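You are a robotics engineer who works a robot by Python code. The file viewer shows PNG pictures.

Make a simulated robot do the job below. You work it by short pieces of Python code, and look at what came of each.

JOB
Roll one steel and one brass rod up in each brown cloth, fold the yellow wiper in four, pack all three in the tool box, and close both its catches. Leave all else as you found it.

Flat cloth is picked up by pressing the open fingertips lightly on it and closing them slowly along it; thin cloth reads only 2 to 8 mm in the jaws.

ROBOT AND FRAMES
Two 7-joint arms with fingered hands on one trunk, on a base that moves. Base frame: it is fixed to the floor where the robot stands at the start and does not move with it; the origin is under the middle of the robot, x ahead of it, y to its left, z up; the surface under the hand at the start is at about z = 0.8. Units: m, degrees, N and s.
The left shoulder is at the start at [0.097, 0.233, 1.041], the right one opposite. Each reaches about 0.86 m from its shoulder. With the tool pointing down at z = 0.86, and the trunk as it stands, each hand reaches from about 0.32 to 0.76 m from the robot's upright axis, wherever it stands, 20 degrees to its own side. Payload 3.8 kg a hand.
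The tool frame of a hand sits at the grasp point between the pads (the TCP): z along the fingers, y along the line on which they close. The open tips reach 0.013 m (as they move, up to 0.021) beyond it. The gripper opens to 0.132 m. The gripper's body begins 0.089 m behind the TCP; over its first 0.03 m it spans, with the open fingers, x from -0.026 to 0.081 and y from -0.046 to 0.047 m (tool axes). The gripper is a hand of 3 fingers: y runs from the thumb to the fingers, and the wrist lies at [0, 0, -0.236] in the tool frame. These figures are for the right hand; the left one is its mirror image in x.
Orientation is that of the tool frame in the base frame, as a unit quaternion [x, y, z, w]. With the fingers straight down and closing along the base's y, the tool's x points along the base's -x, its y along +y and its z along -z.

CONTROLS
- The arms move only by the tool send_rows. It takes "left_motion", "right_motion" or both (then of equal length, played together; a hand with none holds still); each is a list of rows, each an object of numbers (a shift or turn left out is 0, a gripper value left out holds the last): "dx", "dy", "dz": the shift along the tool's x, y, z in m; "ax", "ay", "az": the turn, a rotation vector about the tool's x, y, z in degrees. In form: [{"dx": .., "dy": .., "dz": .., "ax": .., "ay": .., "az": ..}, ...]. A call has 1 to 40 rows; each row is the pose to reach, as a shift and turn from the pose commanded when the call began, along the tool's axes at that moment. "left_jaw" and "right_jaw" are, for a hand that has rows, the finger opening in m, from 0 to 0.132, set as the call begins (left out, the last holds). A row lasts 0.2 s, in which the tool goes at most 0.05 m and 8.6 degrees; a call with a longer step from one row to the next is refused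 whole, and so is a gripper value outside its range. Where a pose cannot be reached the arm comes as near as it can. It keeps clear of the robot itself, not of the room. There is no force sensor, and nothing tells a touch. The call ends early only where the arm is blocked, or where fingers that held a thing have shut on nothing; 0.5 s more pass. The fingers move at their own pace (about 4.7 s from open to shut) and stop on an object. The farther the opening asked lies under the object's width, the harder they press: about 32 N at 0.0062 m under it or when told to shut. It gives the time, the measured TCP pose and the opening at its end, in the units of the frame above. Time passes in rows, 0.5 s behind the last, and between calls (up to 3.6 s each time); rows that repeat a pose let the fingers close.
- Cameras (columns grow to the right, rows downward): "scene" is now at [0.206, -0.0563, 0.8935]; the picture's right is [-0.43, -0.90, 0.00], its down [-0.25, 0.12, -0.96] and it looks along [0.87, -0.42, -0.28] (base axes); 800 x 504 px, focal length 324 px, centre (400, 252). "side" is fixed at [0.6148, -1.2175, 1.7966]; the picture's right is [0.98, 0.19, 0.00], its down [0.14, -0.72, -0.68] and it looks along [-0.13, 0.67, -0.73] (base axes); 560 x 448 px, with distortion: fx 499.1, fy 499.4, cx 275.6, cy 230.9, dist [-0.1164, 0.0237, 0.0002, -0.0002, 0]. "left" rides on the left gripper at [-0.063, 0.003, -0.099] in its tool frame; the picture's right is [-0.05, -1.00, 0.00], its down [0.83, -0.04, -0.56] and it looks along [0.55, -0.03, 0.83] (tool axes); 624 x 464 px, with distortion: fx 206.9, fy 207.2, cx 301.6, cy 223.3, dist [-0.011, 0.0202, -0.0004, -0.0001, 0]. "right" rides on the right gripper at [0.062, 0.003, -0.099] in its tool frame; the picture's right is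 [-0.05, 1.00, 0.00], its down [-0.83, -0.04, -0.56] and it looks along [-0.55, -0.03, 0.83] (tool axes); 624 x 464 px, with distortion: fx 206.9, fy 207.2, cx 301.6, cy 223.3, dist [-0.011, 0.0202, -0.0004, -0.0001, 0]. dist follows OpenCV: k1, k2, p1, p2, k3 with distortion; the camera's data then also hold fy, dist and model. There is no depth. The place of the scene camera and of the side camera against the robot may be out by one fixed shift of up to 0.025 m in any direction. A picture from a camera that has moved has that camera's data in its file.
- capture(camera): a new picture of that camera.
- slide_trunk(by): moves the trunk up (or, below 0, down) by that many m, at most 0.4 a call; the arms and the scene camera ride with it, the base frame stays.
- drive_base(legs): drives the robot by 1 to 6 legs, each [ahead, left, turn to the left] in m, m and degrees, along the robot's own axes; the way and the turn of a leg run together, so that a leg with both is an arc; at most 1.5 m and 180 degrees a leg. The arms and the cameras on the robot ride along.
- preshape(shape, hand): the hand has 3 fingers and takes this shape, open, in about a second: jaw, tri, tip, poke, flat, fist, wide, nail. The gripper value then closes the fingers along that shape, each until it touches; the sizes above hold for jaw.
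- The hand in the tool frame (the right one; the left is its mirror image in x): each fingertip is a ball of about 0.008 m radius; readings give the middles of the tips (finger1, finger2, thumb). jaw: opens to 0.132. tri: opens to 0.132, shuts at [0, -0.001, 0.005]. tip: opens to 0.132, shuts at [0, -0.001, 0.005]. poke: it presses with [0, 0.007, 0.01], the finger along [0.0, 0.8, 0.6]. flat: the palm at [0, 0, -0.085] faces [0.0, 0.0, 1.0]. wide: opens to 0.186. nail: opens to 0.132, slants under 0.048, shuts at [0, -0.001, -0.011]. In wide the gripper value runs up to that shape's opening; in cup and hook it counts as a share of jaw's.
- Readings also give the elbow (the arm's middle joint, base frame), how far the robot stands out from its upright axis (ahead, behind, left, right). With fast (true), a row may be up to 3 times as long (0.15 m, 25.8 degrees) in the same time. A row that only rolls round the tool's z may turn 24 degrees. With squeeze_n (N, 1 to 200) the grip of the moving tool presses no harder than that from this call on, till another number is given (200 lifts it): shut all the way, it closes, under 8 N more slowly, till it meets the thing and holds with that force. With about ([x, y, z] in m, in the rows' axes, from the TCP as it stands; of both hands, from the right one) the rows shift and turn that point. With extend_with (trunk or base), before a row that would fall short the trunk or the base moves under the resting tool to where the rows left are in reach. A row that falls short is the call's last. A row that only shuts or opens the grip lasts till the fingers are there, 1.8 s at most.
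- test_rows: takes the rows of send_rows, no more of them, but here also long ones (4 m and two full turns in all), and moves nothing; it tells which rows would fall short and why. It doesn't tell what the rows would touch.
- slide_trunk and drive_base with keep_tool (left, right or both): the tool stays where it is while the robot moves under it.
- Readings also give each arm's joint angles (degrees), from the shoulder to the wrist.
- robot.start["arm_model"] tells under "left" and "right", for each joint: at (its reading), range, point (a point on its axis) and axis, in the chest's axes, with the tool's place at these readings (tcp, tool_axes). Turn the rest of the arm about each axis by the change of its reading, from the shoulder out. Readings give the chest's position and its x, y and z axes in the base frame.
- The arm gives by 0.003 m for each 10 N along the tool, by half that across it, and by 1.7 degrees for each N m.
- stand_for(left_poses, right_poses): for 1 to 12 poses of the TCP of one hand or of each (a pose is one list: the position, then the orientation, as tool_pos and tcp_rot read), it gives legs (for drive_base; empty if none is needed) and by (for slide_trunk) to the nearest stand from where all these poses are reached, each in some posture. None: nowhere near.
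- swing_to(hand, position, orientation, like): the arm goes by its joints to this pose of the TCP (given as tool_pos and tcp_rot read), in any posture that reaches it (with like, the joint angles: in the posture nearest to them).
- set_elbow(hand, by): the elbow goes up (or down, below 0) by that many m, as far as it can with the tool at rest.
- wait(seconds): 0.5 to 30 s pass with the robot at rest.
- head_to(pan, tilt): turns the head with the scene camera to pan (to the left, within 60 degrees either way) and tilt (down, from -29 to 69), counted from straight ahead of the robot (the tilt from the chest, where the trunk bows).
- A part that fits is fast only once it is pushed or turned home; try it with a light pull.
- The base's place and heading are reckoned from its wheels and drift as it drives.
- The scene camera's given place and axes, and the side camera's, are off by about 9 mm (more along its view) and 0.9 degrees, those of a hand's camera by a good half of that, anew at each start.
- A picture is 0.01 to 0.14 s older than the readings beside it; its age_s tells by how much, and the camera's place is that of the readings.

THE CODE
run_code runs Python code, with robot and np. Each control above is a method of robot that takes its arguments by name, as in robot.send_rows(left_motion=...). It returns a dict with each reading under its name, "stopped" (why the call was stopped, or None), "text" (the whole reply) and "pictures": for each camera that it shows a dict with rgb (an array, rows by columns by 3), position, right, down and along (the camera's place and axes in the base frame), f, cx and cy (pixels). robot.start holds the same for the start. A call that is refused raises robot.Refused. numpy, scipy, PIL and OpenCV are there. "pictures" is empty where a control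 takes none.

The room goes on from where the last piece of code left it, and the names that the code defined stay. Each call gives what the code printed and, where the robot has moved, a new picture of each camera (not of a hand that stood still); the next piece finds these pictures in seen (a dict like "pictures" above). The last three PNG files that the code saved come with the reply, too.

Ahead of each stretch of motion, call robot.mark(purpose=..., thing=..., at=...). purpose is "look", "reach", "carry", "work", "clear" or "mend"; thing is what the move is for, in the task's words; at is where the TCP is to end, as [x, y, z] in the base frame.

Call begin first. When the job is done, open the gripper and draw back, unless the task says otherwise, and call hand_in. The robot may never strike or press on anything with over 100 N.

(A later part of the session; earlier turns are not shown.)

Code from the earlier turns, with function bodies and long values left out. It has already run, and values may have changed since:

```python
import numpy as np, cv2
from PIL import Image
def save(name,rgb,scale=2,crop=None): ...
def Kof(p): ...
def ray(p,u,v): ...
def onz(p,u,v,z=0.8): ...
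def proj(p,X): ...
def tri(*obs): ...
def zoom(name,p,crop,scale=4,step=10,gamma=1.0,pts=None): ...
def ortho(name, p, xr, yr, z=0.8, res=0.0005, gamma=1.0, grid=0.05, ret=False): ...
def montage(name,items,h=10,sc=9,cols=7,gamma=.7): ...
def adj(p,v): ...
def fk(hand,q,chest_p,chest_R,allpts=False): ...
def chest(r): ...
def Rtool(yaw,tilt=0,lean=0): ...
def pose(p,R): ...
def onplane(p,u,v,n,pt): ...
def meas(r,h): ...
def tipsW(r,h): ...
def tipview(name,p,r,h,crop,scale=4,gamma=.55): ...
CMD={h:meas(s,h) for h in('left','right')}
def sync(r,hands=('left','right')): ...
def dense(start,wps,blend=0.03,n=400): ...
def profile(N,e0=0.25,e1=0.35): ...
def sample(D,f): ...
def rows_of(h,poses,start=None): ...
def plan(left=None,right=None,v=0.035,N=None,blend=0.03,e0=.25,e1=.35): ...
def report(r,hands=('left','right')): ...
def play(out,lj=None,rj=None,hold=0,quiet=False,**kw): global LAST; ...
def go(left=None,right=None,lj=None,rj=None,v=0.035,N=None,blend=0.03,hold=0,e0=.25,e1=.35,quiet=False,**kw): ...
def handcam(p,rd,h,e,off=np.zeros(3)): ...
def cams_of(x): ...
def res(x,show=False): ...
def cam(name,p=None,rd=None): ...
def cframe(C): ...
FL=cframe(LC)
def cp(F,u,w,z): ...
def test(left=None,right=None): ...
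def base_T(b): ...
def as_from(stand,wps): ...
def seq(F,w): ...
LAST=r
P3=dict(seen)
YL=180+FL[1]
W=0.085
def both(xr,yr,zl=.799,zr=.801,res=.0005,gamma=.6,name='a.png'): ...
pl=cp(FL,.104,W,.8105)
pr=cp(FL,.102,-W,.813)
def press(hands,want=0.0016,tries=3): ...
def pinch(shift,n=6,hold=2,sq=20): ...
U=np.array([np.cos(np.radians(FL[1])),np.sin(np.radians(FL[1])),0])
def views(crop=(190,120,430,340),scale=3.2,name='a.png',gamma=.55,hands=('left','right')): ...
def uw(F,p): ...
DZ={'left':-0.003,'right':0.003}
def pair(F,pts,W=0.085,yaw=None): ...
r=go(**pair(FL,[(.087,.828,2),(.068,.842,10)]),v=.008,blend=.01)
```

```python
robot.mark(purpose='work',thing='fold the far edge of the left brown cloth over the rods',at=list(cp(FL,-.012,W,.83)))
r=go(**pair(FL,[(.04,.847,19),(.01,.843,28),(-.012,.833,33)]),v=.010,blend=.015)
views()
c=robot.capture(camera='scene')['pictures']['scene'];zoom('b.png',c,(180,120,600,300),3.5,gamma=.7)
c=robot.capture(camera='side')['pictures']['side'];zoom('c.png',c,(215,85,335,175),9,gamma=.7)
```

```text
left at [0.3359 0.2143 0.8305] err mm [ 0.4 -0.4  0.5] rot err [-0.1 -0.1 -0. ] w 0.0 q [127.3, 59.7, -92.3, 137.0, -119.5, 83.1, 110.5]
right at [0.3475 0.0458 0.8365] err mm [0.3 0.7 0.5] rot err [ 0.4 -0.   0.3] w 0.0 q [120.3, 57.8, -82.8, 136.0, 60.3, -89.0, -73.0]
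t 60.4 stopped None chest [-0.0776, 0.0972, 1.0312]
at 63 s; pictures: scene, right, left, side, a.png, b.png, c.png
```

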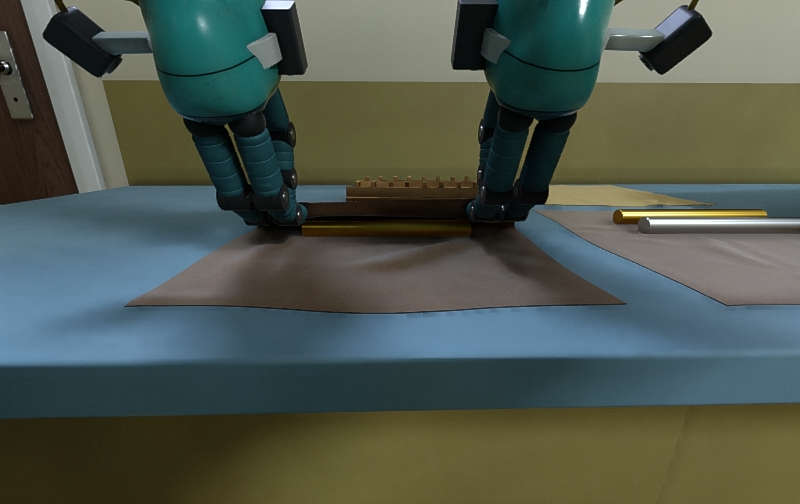

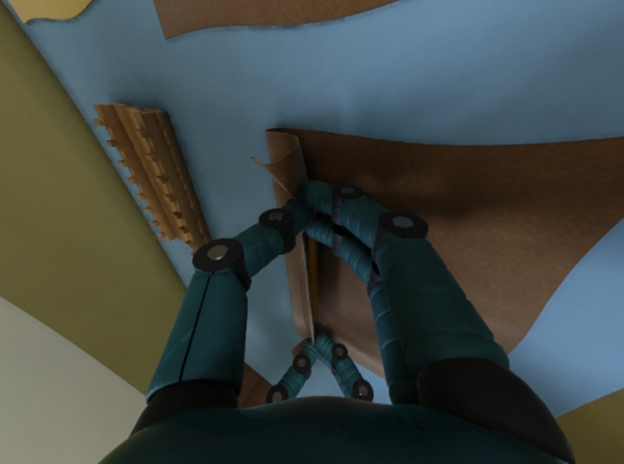

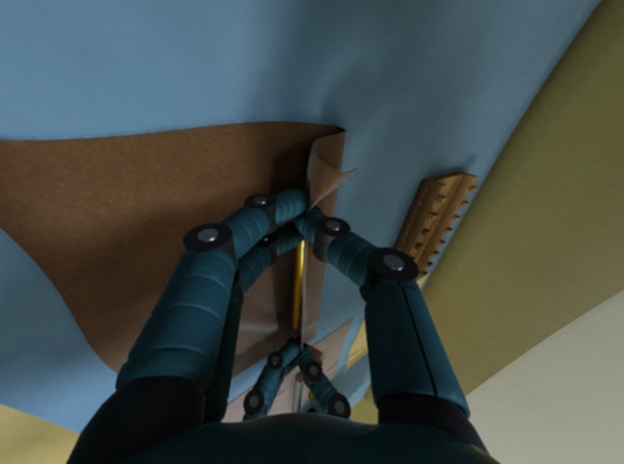

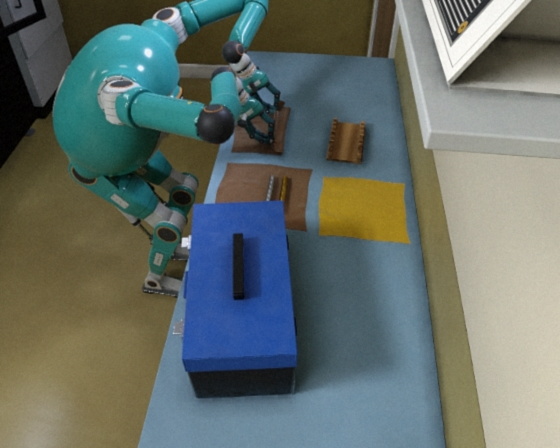

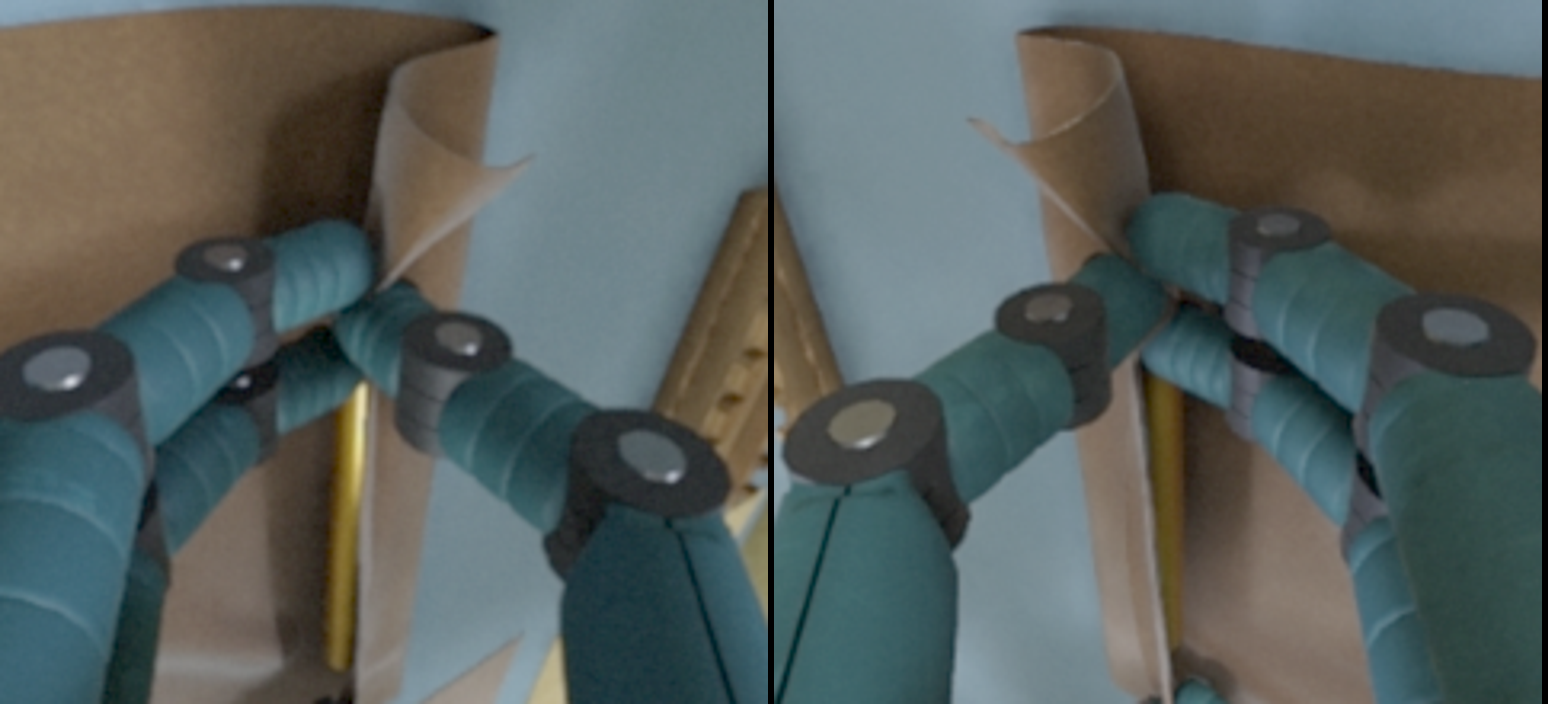

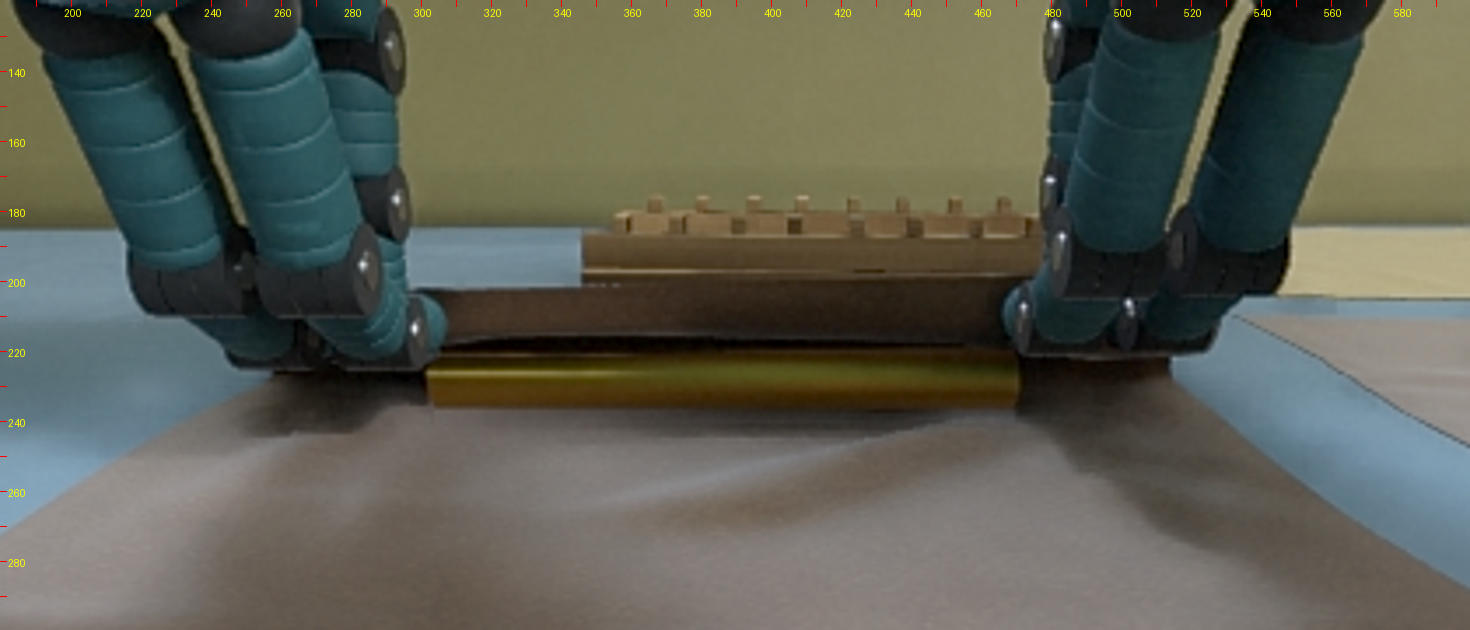

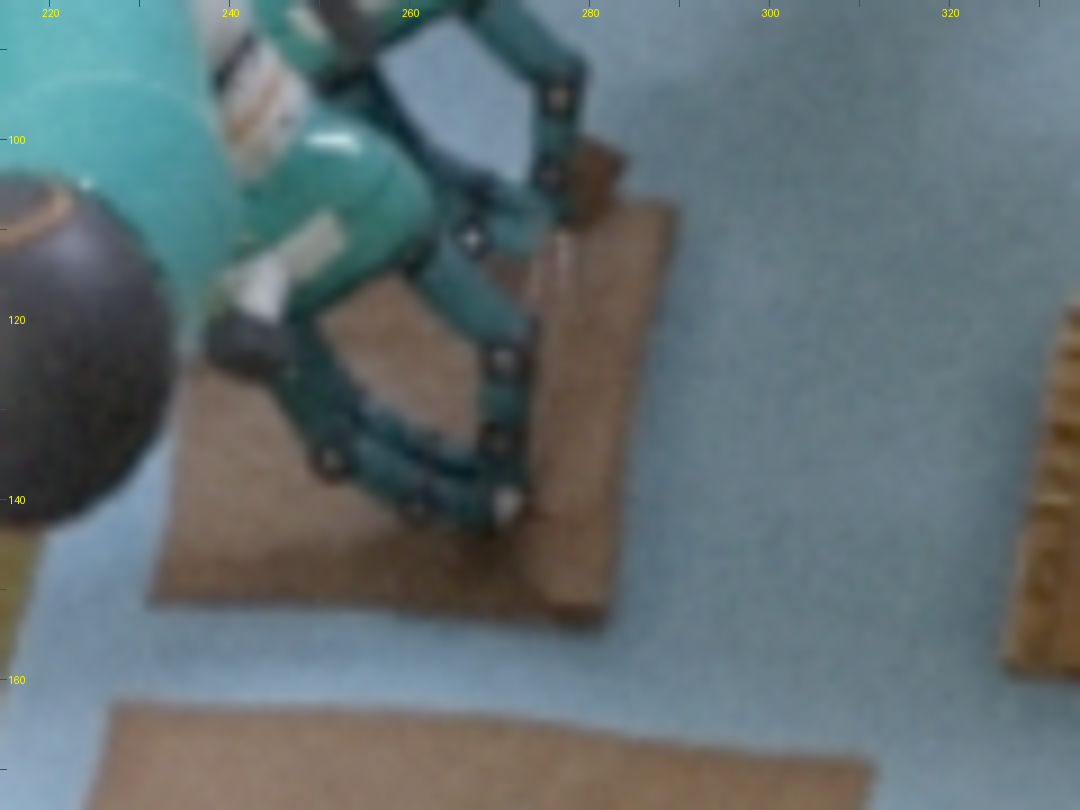

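```python
def snap(*names): return [cam(n,robot.capture(camera=n)['pictures'][n]) for n in names]
cl,cr,cs,cd=snap('left','right','scene','side')
print('crease R',uw(FL,onz(cr,267,131,.81)),'crease L',uw(FL,onz(cl,345,131,.808)),'side',uw(FL,onz(cd,282,154,.805)),uw(FL,onz(cd,290,108,.805)))
print('rod',uw(FL,onz(cl,297,326,.808)),uw(FL,onz(cr,313,320,.81)))
print('scene rod',[uw(FL,onz(cs,u,228,.809)) for u in (302,470)])
print('near corners',[uw(FL,onz(cs,*uv,.801)) for uv in [(125,305),(627,303)]],uw(FL,onz(cd,231,151.5,.801)))
print('before',[uw(FL,onz(cam('scene',P3['scene']),*uv,.801)) for uv in [(115,314),(636,311)]])
```

```text
crease R [ 0.0342 -0.1232] crease L [0.0365 0.1289] side [ 0.0379 -0.1279] [0.0375 0.1291]
rod [ 0.0079 -0.079 ] [0.0036 0.0773]
scene rod [array([-0.0007,  0.0812]), array([-0.0019, -0.0671])]
near corners [array([-0.1298,  0.1361]), array([-0.1293, -0.1222])] [-0.1244 -0.1282]
before [array([-0.1379,  0.1345]), array([-0.1366, -0.1218])]
at 69 s; pictures: none, as the robot has not moved
```

```python
robot.mark(purpose='clear',thing='flap of the left brown cloth',at=list(cp(FL,-.03,W,.835)))
r=go(**pair(FL,[(-.022,.834,28)]),lj=.040,rj=.040,N=5)
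robot.mark(purpose='reach',thing='near edge of the left brown cloth',at=list(cp(FL,-.104,W,.84)))
r=go(**pair(FL,[(-.055,.842,14),(-.104,.843,-1)]),v=.015)
both((.18,.44),(-.02,.29),res=.0004)
cs,cd=snap('scene','side');zoom('b.png',cs,(180,120,600,330),3.5,gamma=.7);zoom('c.png',cd,(215,85,335,175),9,gamma=.7)
```

```text
left at [0.326  0.214  0.8303] err mm [ 0.5  0.  -0.7] rot err [ 0.   0.2 -0.1] w 0.0408 q [127.6, 60.6, -90.6, 135.5, -112.5, 81.6, 107.1]
right at [0.3373 0.0443 0.8374] err mm [ 0.  -0.1  0.4] rot err [ 0.1 -0.1  0.1] w 0.0404 q [120.9, 58.3, -81.1, 134.5, 67.0, -88.2, -75.4]
t 70.8 stopped None chest [-0.0776, 0.0972, 1.0312]
left at [0.2438 0.2084 0.8398] err mm [ 0.1  0.1 -0.2] rot err [ 0.  -0.  -0.2] w 0.0408 q [127.6, 62.2, -84.5, 129.0, -78.1, 80.2, 93.5]
right at [0.2555 0.0385 0.8459] err mm [ 0.  -0.2 -0.1] rot err [ 0.2 -0.   0. ] w 0.0402 q [119.9, 59.2, -73.8, 127.6, 100.3, -87.6, -85.1]
t 73.0 stopped None chest [-0.0778, 0.0972, 1.032]
at 73 s; pictures: scene, right, left, side, a.png, b.png, c.png
```

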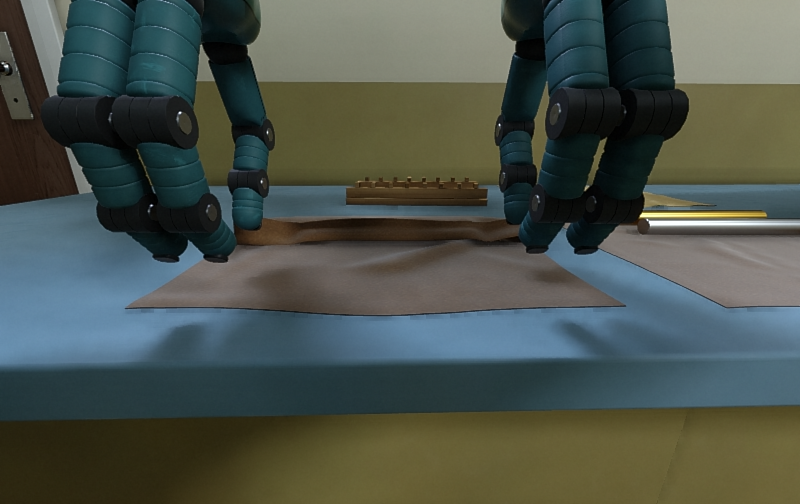

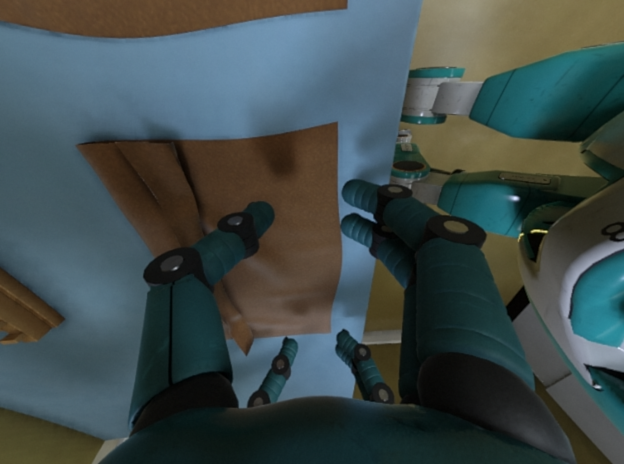

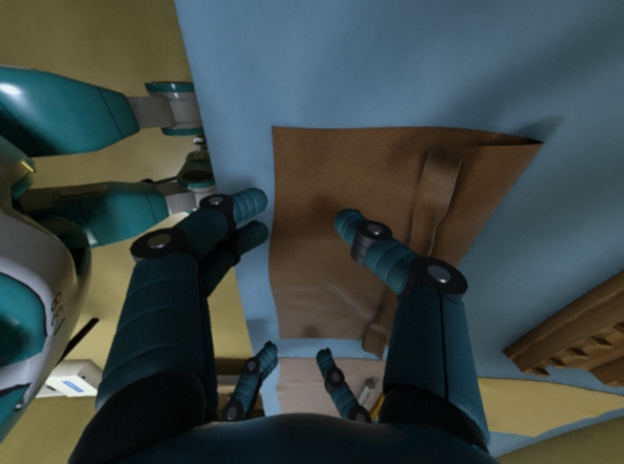

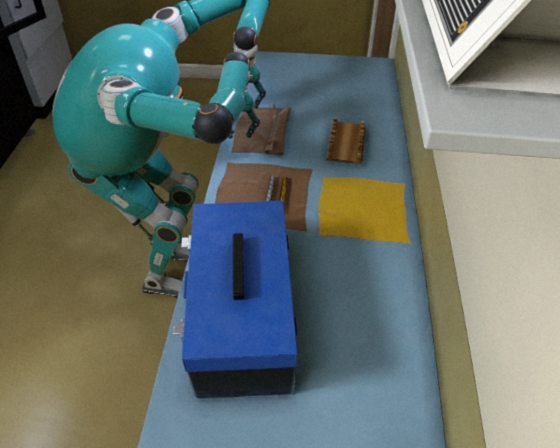

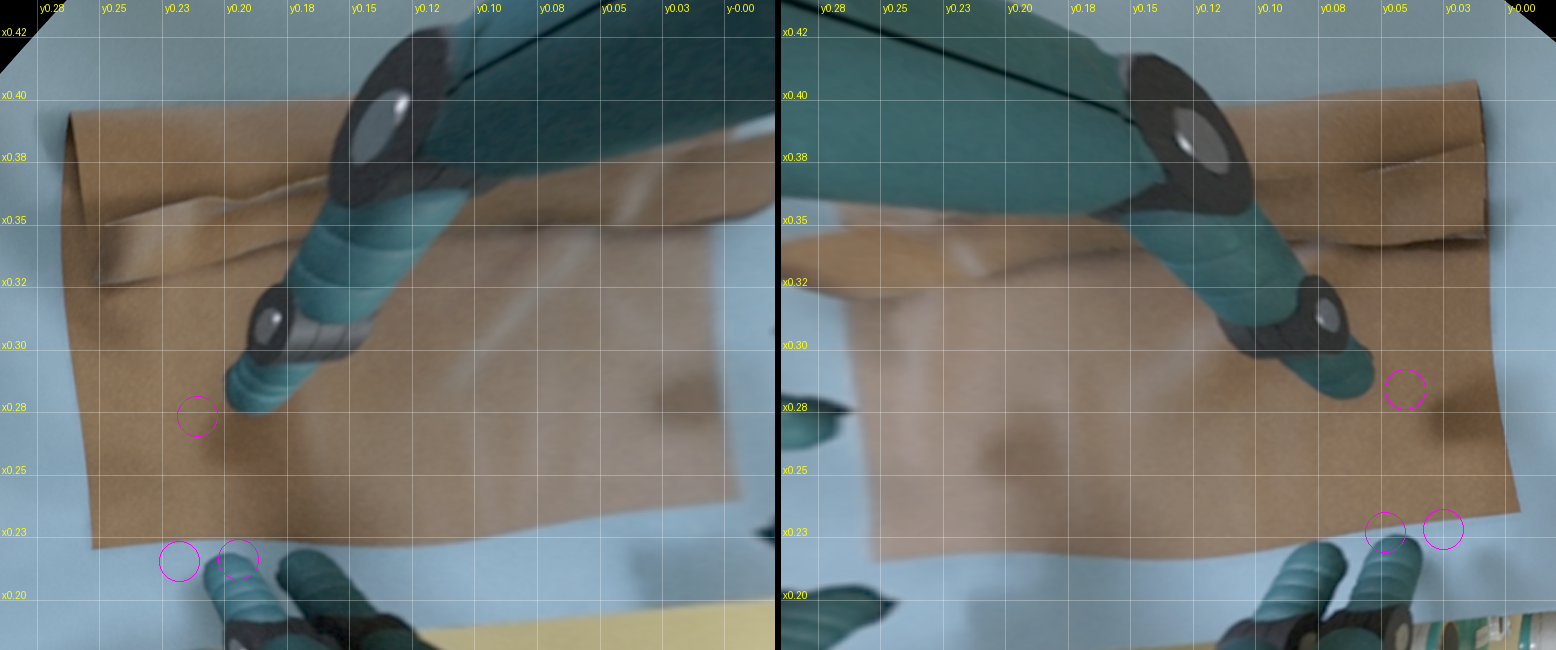

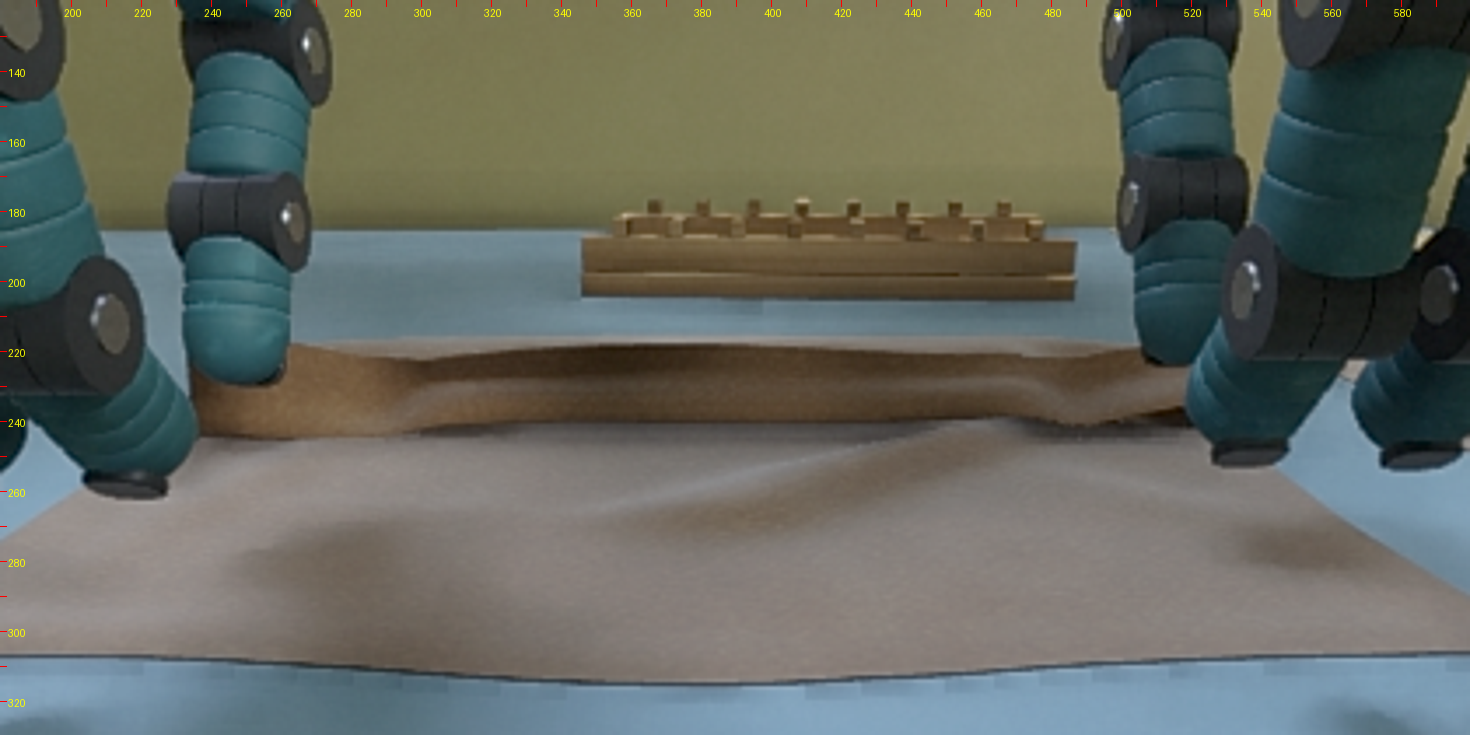

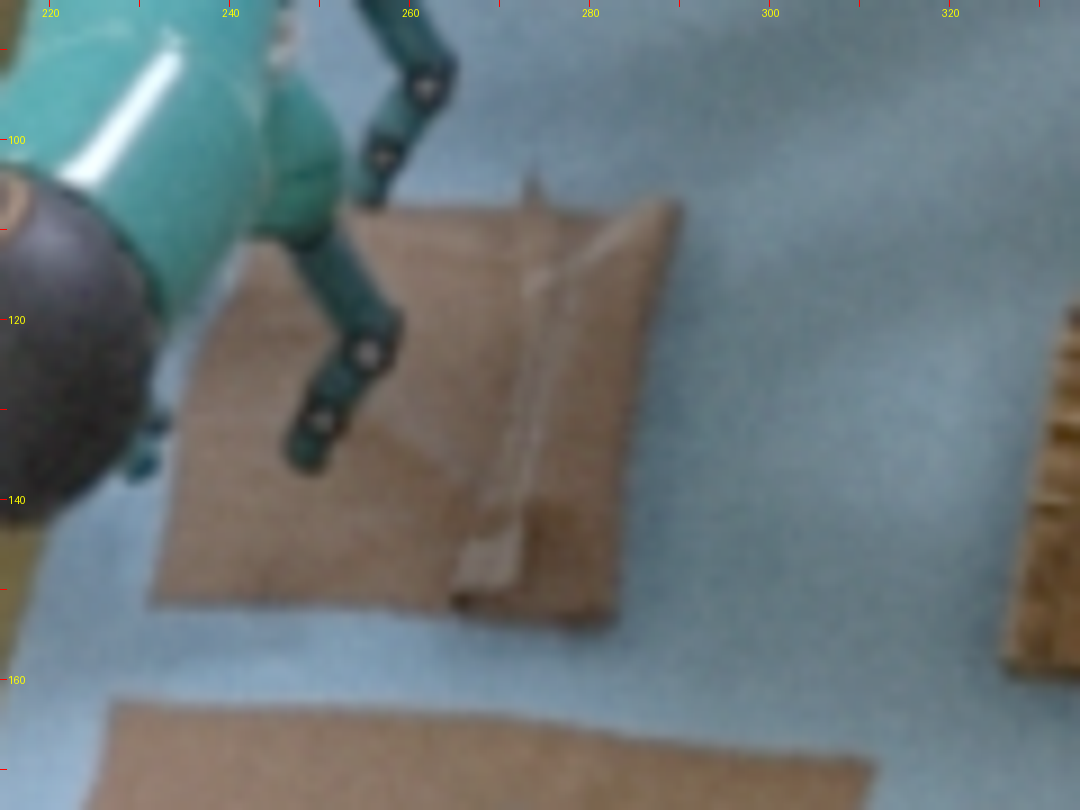

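```python
pl=cp(FL,-.103,W,.8085);pr=cp(FL,-.108,-W,.8135)
robot.mark(purpose='reach',thing='near edge of the left brown cloth',at=list(pl))
r=go(left=[(pl,Rtool(YL,-1))],right=[(pr,Rtool(YL,-1))],v=.009)
press(['left','right'],want=.0013)
robot.mark(purpose='work',thing='pinch the near edge of the left brown cloth',at=list(CMD['left'][0]+U*.018))
r=pinch({'left':U*.018,'right':U*.018},n=7,hold=1)
print(r['left_fingertips'],r['right_fingertips']);views()
```

```text
left at [0.2454 0.2085 0.8114] err mm [0.7 0.1 2.9] rot err [ 0.1 -0.4 -0.1] w 0.0411 q [125.9, 61.2, -87.6, 129.5, -82.5, 77.5, 94.6]
right at [0.2517 0.0386 0.8149] err mm [0.2 0.1 1.4] rot err [ 0.4 -0.2  0. ] w 0.0404 q [118.5, 58.5, -77.6, 129.1, 95.9, -84.4, -83.6]
t 74.5 stopped None chest [-0.0777, 0.0973, 1.0301]
left at [0.2453 0.2084 0.8118] err mm [0.6 0.  1.7] rot err [ 0.2 -0.5 -0.1] w 0.0398 q [126.0, 61.2, -87.5, 129.6, -82.6, 77.6, 94.8]
t 75.0 stopped None chest [-0.0777, 0.0973, 1.03]
left at [0.2631 0.2093 0.8124] err mm [ 0.4 -0.3  2.3] rot err [ 0.1 -0.3 -0.1] w 0.0 q [125.4, 60.9, -87.3, 125.9, -82.0, 78.1, 91.2]
right at [0.2703 0.0404 0.8162] err mm [0.9 0.7 2.7] rot err [ 0.3 -0.3  0. ] w 0.0 q [118.2, 58.4, -77.5, 125.5, 96.0, -84.9, -87.0]
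t 77.0 stopped None chest [-0.0777, 0.0973, 1.03]
[[-0.0114, 0.0041, 0.0065], [0.0126, 0.0055, 0.0063], [-0.0003, -0.0087, 0.0048]] [[0.0114, 0.0047, 0.0062], [-0.0121, 0.0066, 0.0043], [-0.0006, -0.0082, 0.0049]]
at 78 s; pictures: scene, right, left, side, a.png
```

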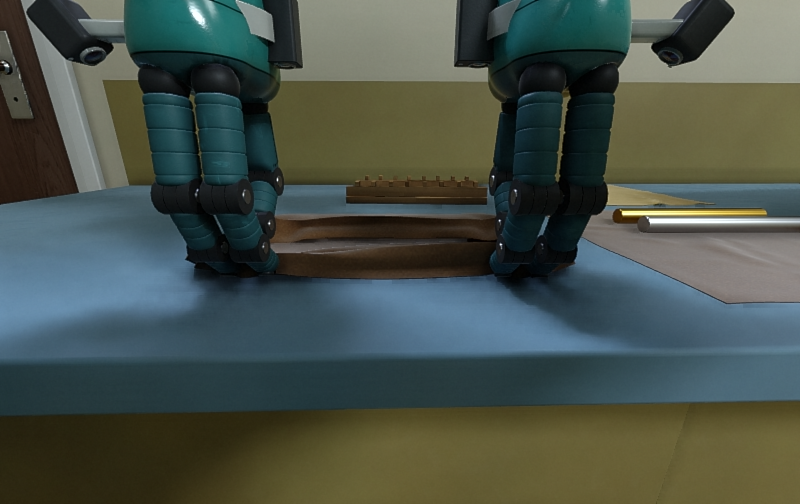

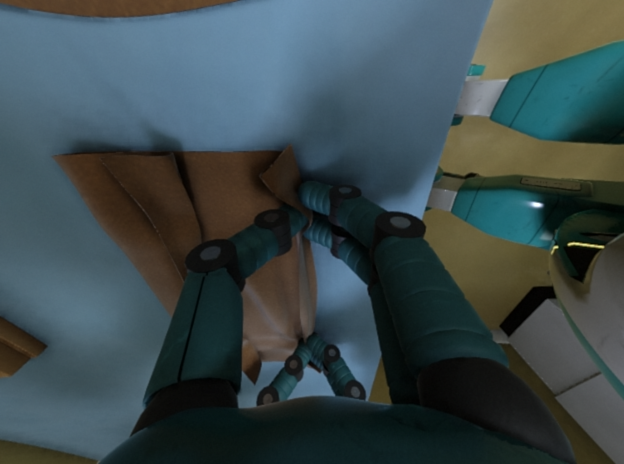

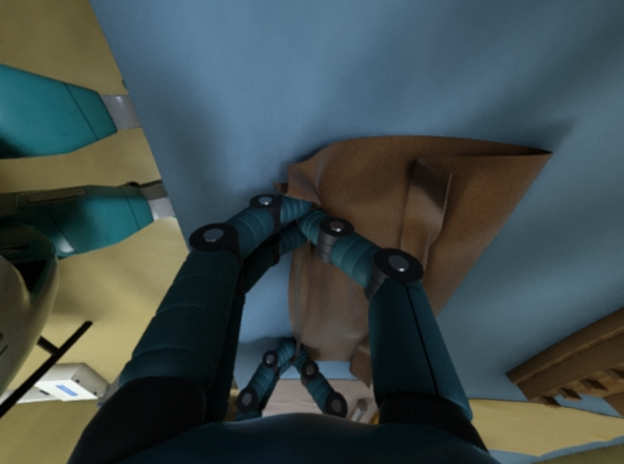

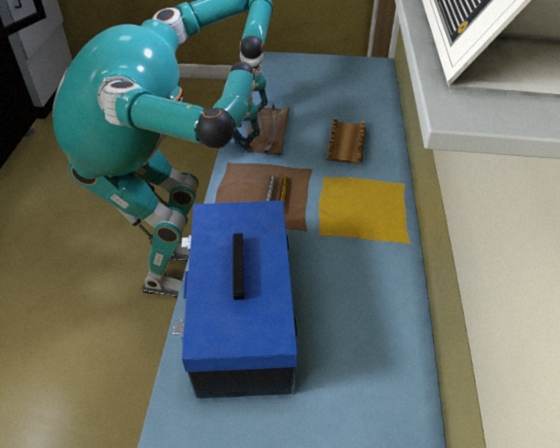

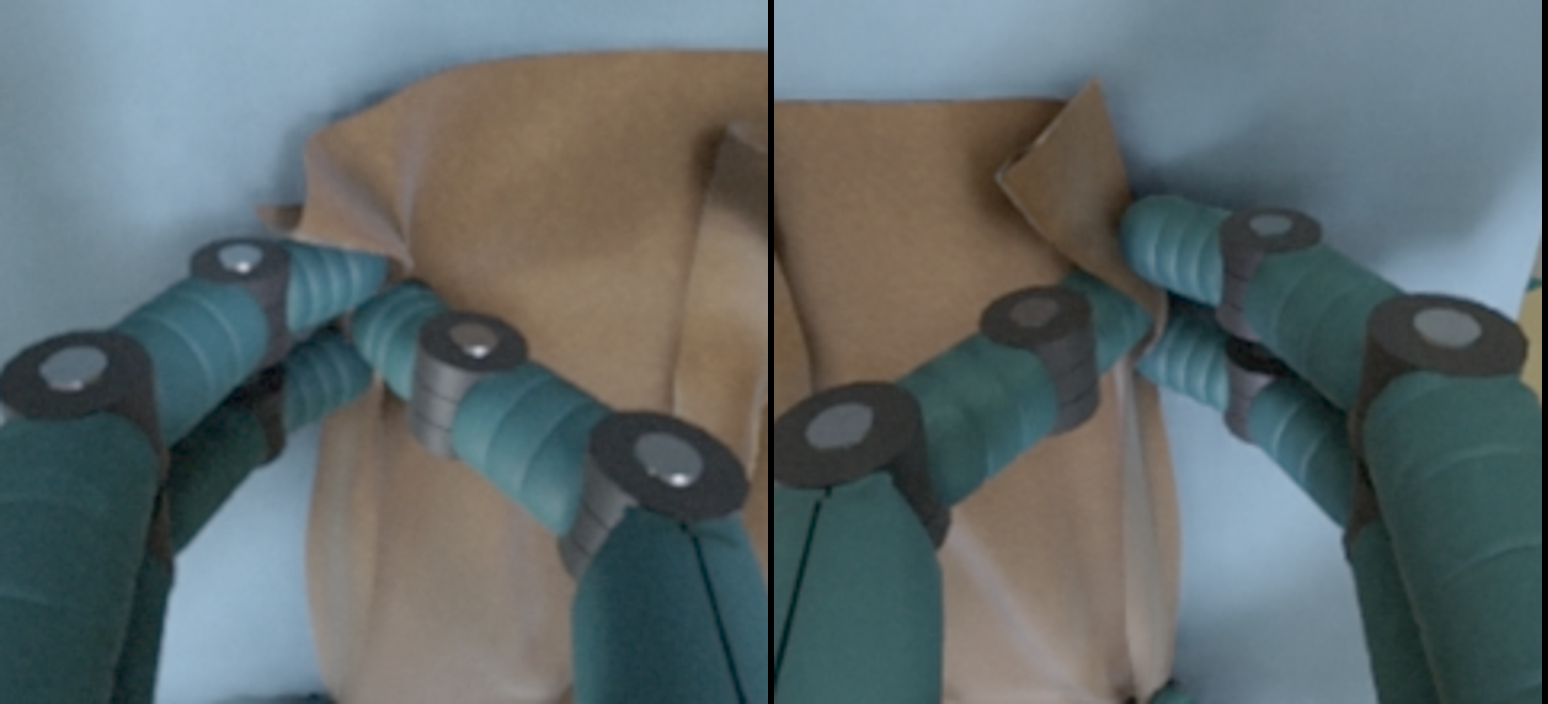

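```python
DZ={'left':-0.002,'right':0.002}
robot.mark(purpose='work',thing='wind the long end of the left brown cloth round the rods',at=list(cp(FL,.0065,W,.906)))
r=go(**pair(FL,[(-.086,.83,-2),(-.078,.853,-4),(-.043,.891,-8),(.0065,.907,-12)]),v=.014,blend=.02)
views()
cs,cd=snap('scene','side');zoom('b.png',cs,(180,60,600,300),3.2,gamma=.7);zoom('c.png',cd,(215,85,335,175),9,gamma=.7)
```

```text
left at [0.3536 0.2151 0.9052] err mm [-0.4 -0.9  0.2] rot err [-0.2  0.1 -0.2] w 0.0 q [130.0, 55.4, -82.8, 92.3, -63.3, 94.8, 65.7]
right at [0.366  0.0472 0.9091] err mm [0.3 0.8 0.1] rot err [ 0.2 -0.3 -0.2] w 0.0 q [124.5, 52.3, -73.1, 90.8, 112.0, -100.4, -111.4]
t 82.2 stopped None chest [-0.0776, 0.0972, 1.0322]
at 83 s; pictures: scene, right, left, side, a.png, b.png, c.png
```

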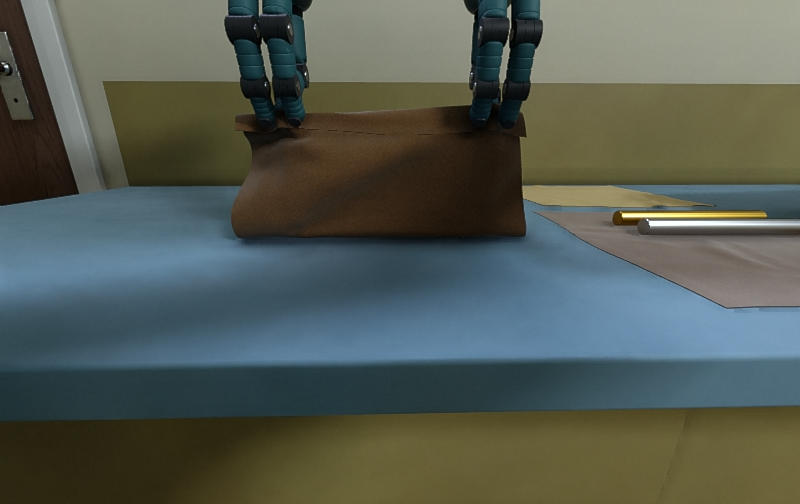

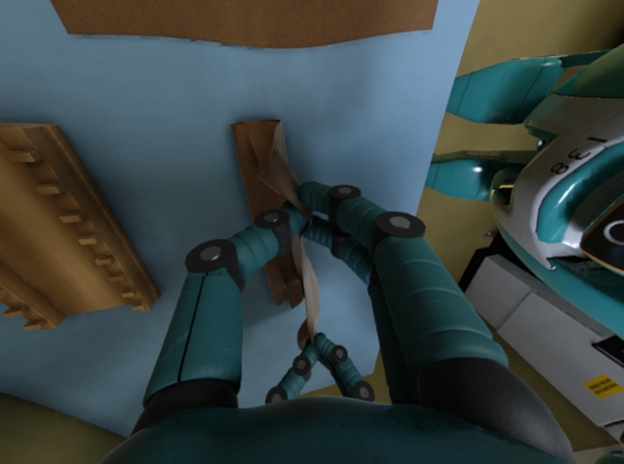

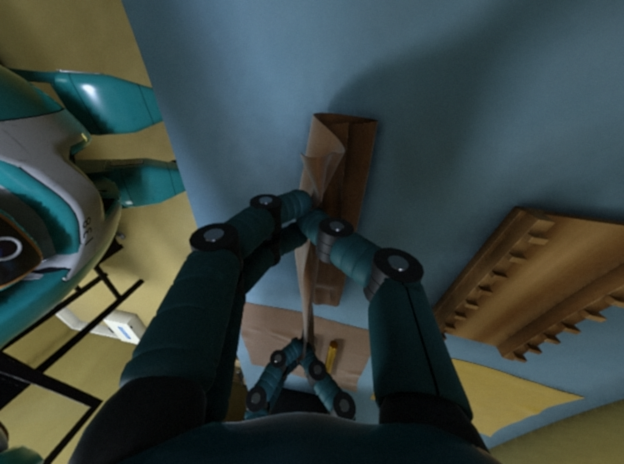

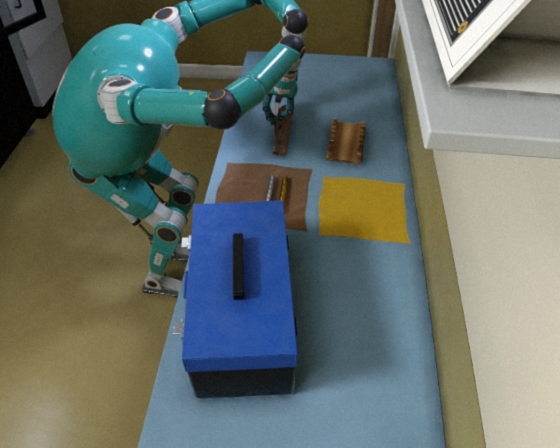

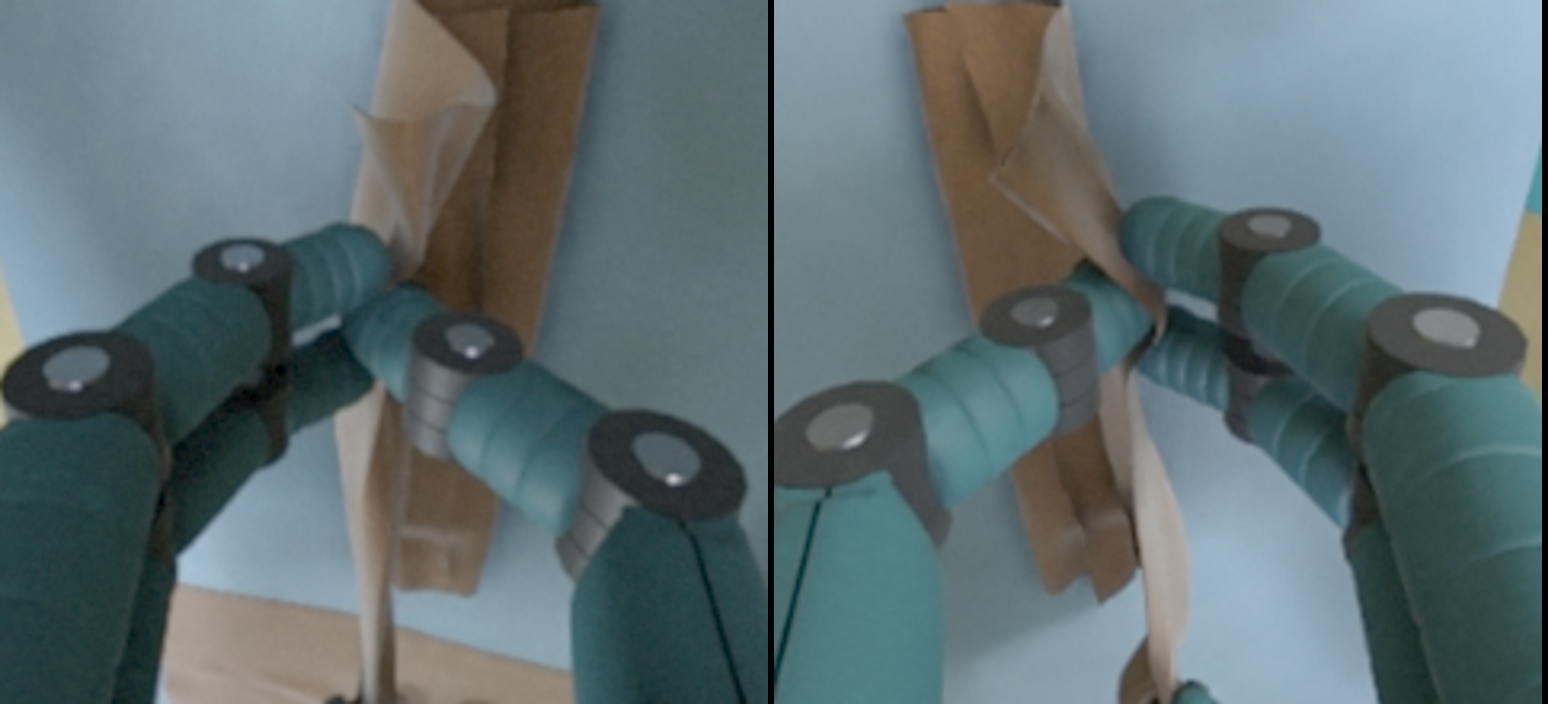

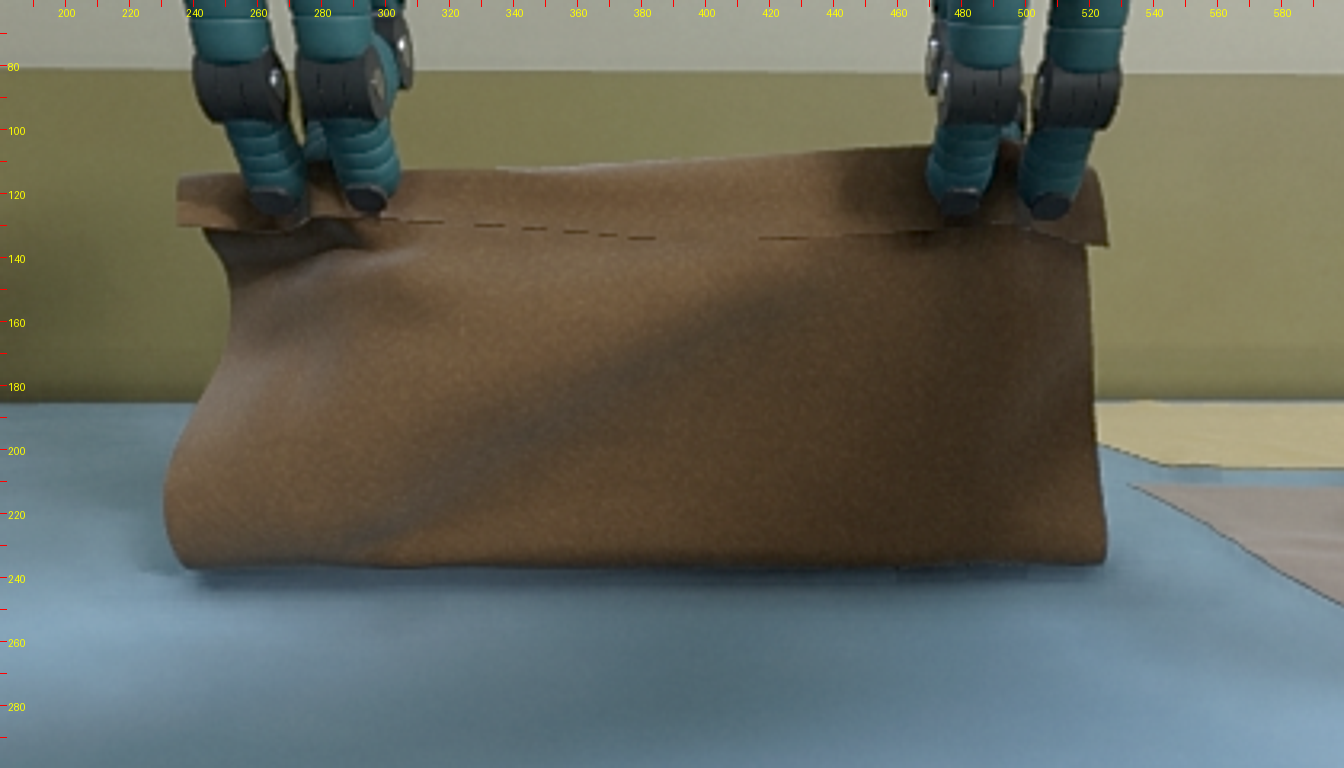

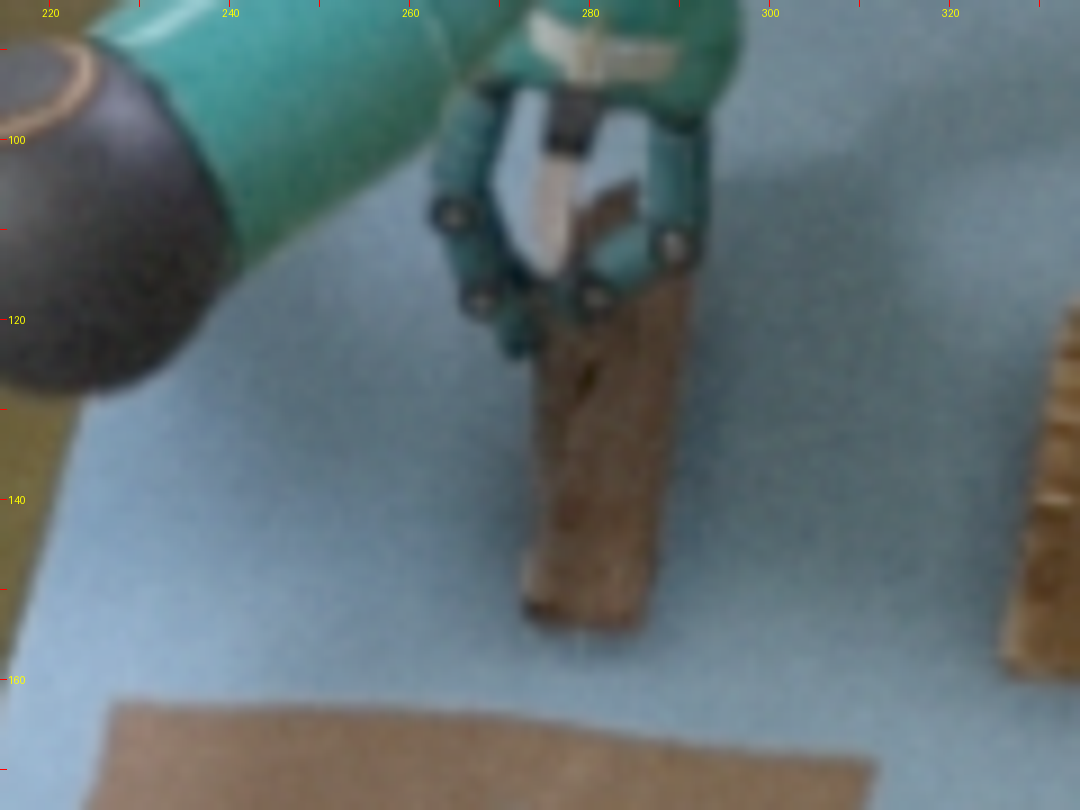

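```python
robot.mark(purpose='work',thing='wind the long end of the left brown cloth round the rods',at=list(cp(FL,.096,W,.826)))
P_=pair(FL,[(.051,.896,-16),(.082,.866,-21),(.096,.828,-24)])
P_['left']=[(p+U*.003,R) for p,R in P_['left']]
t=test(**P_);print(t.split('\n')[0])
if t.startswith('every'):
    r=go(**P_,v=.013,blend=.02)
    views(crop=(170,90,450,350),scale=2.7)
    cs,cd=snap('scene','side');zoom('b.png',cs,(200,120,580,270),3.6,gamma=.7);zoom('c.png',cd,(235,85,355,175),9,gamma=.7)
```

```text
every row is in reach
left at [0.4459 0.2216 0.8256] err mm [-0.3 -0.8 -0.4] rot err [-0.2 -0.2 -0. ] w 0.0 q [121.6, 34.2, -86.0, 45.1, -65.0, 104.7, 38.4]
right at [0.4552 0.0535 0.8301] err mm [0.2 0.9 0.1] rot err [ 0.3 -0.2  0.4] w 0.0 q [119.1, 31.5, -76.2, 43.3, 106.8, -108.7, -140.5]
t 86.1 stopped None chest [-0.0776, 0.0972, 1.0322]
at 87 s; pictures: scene, right, left, side, a.png, b.png, c.png
```

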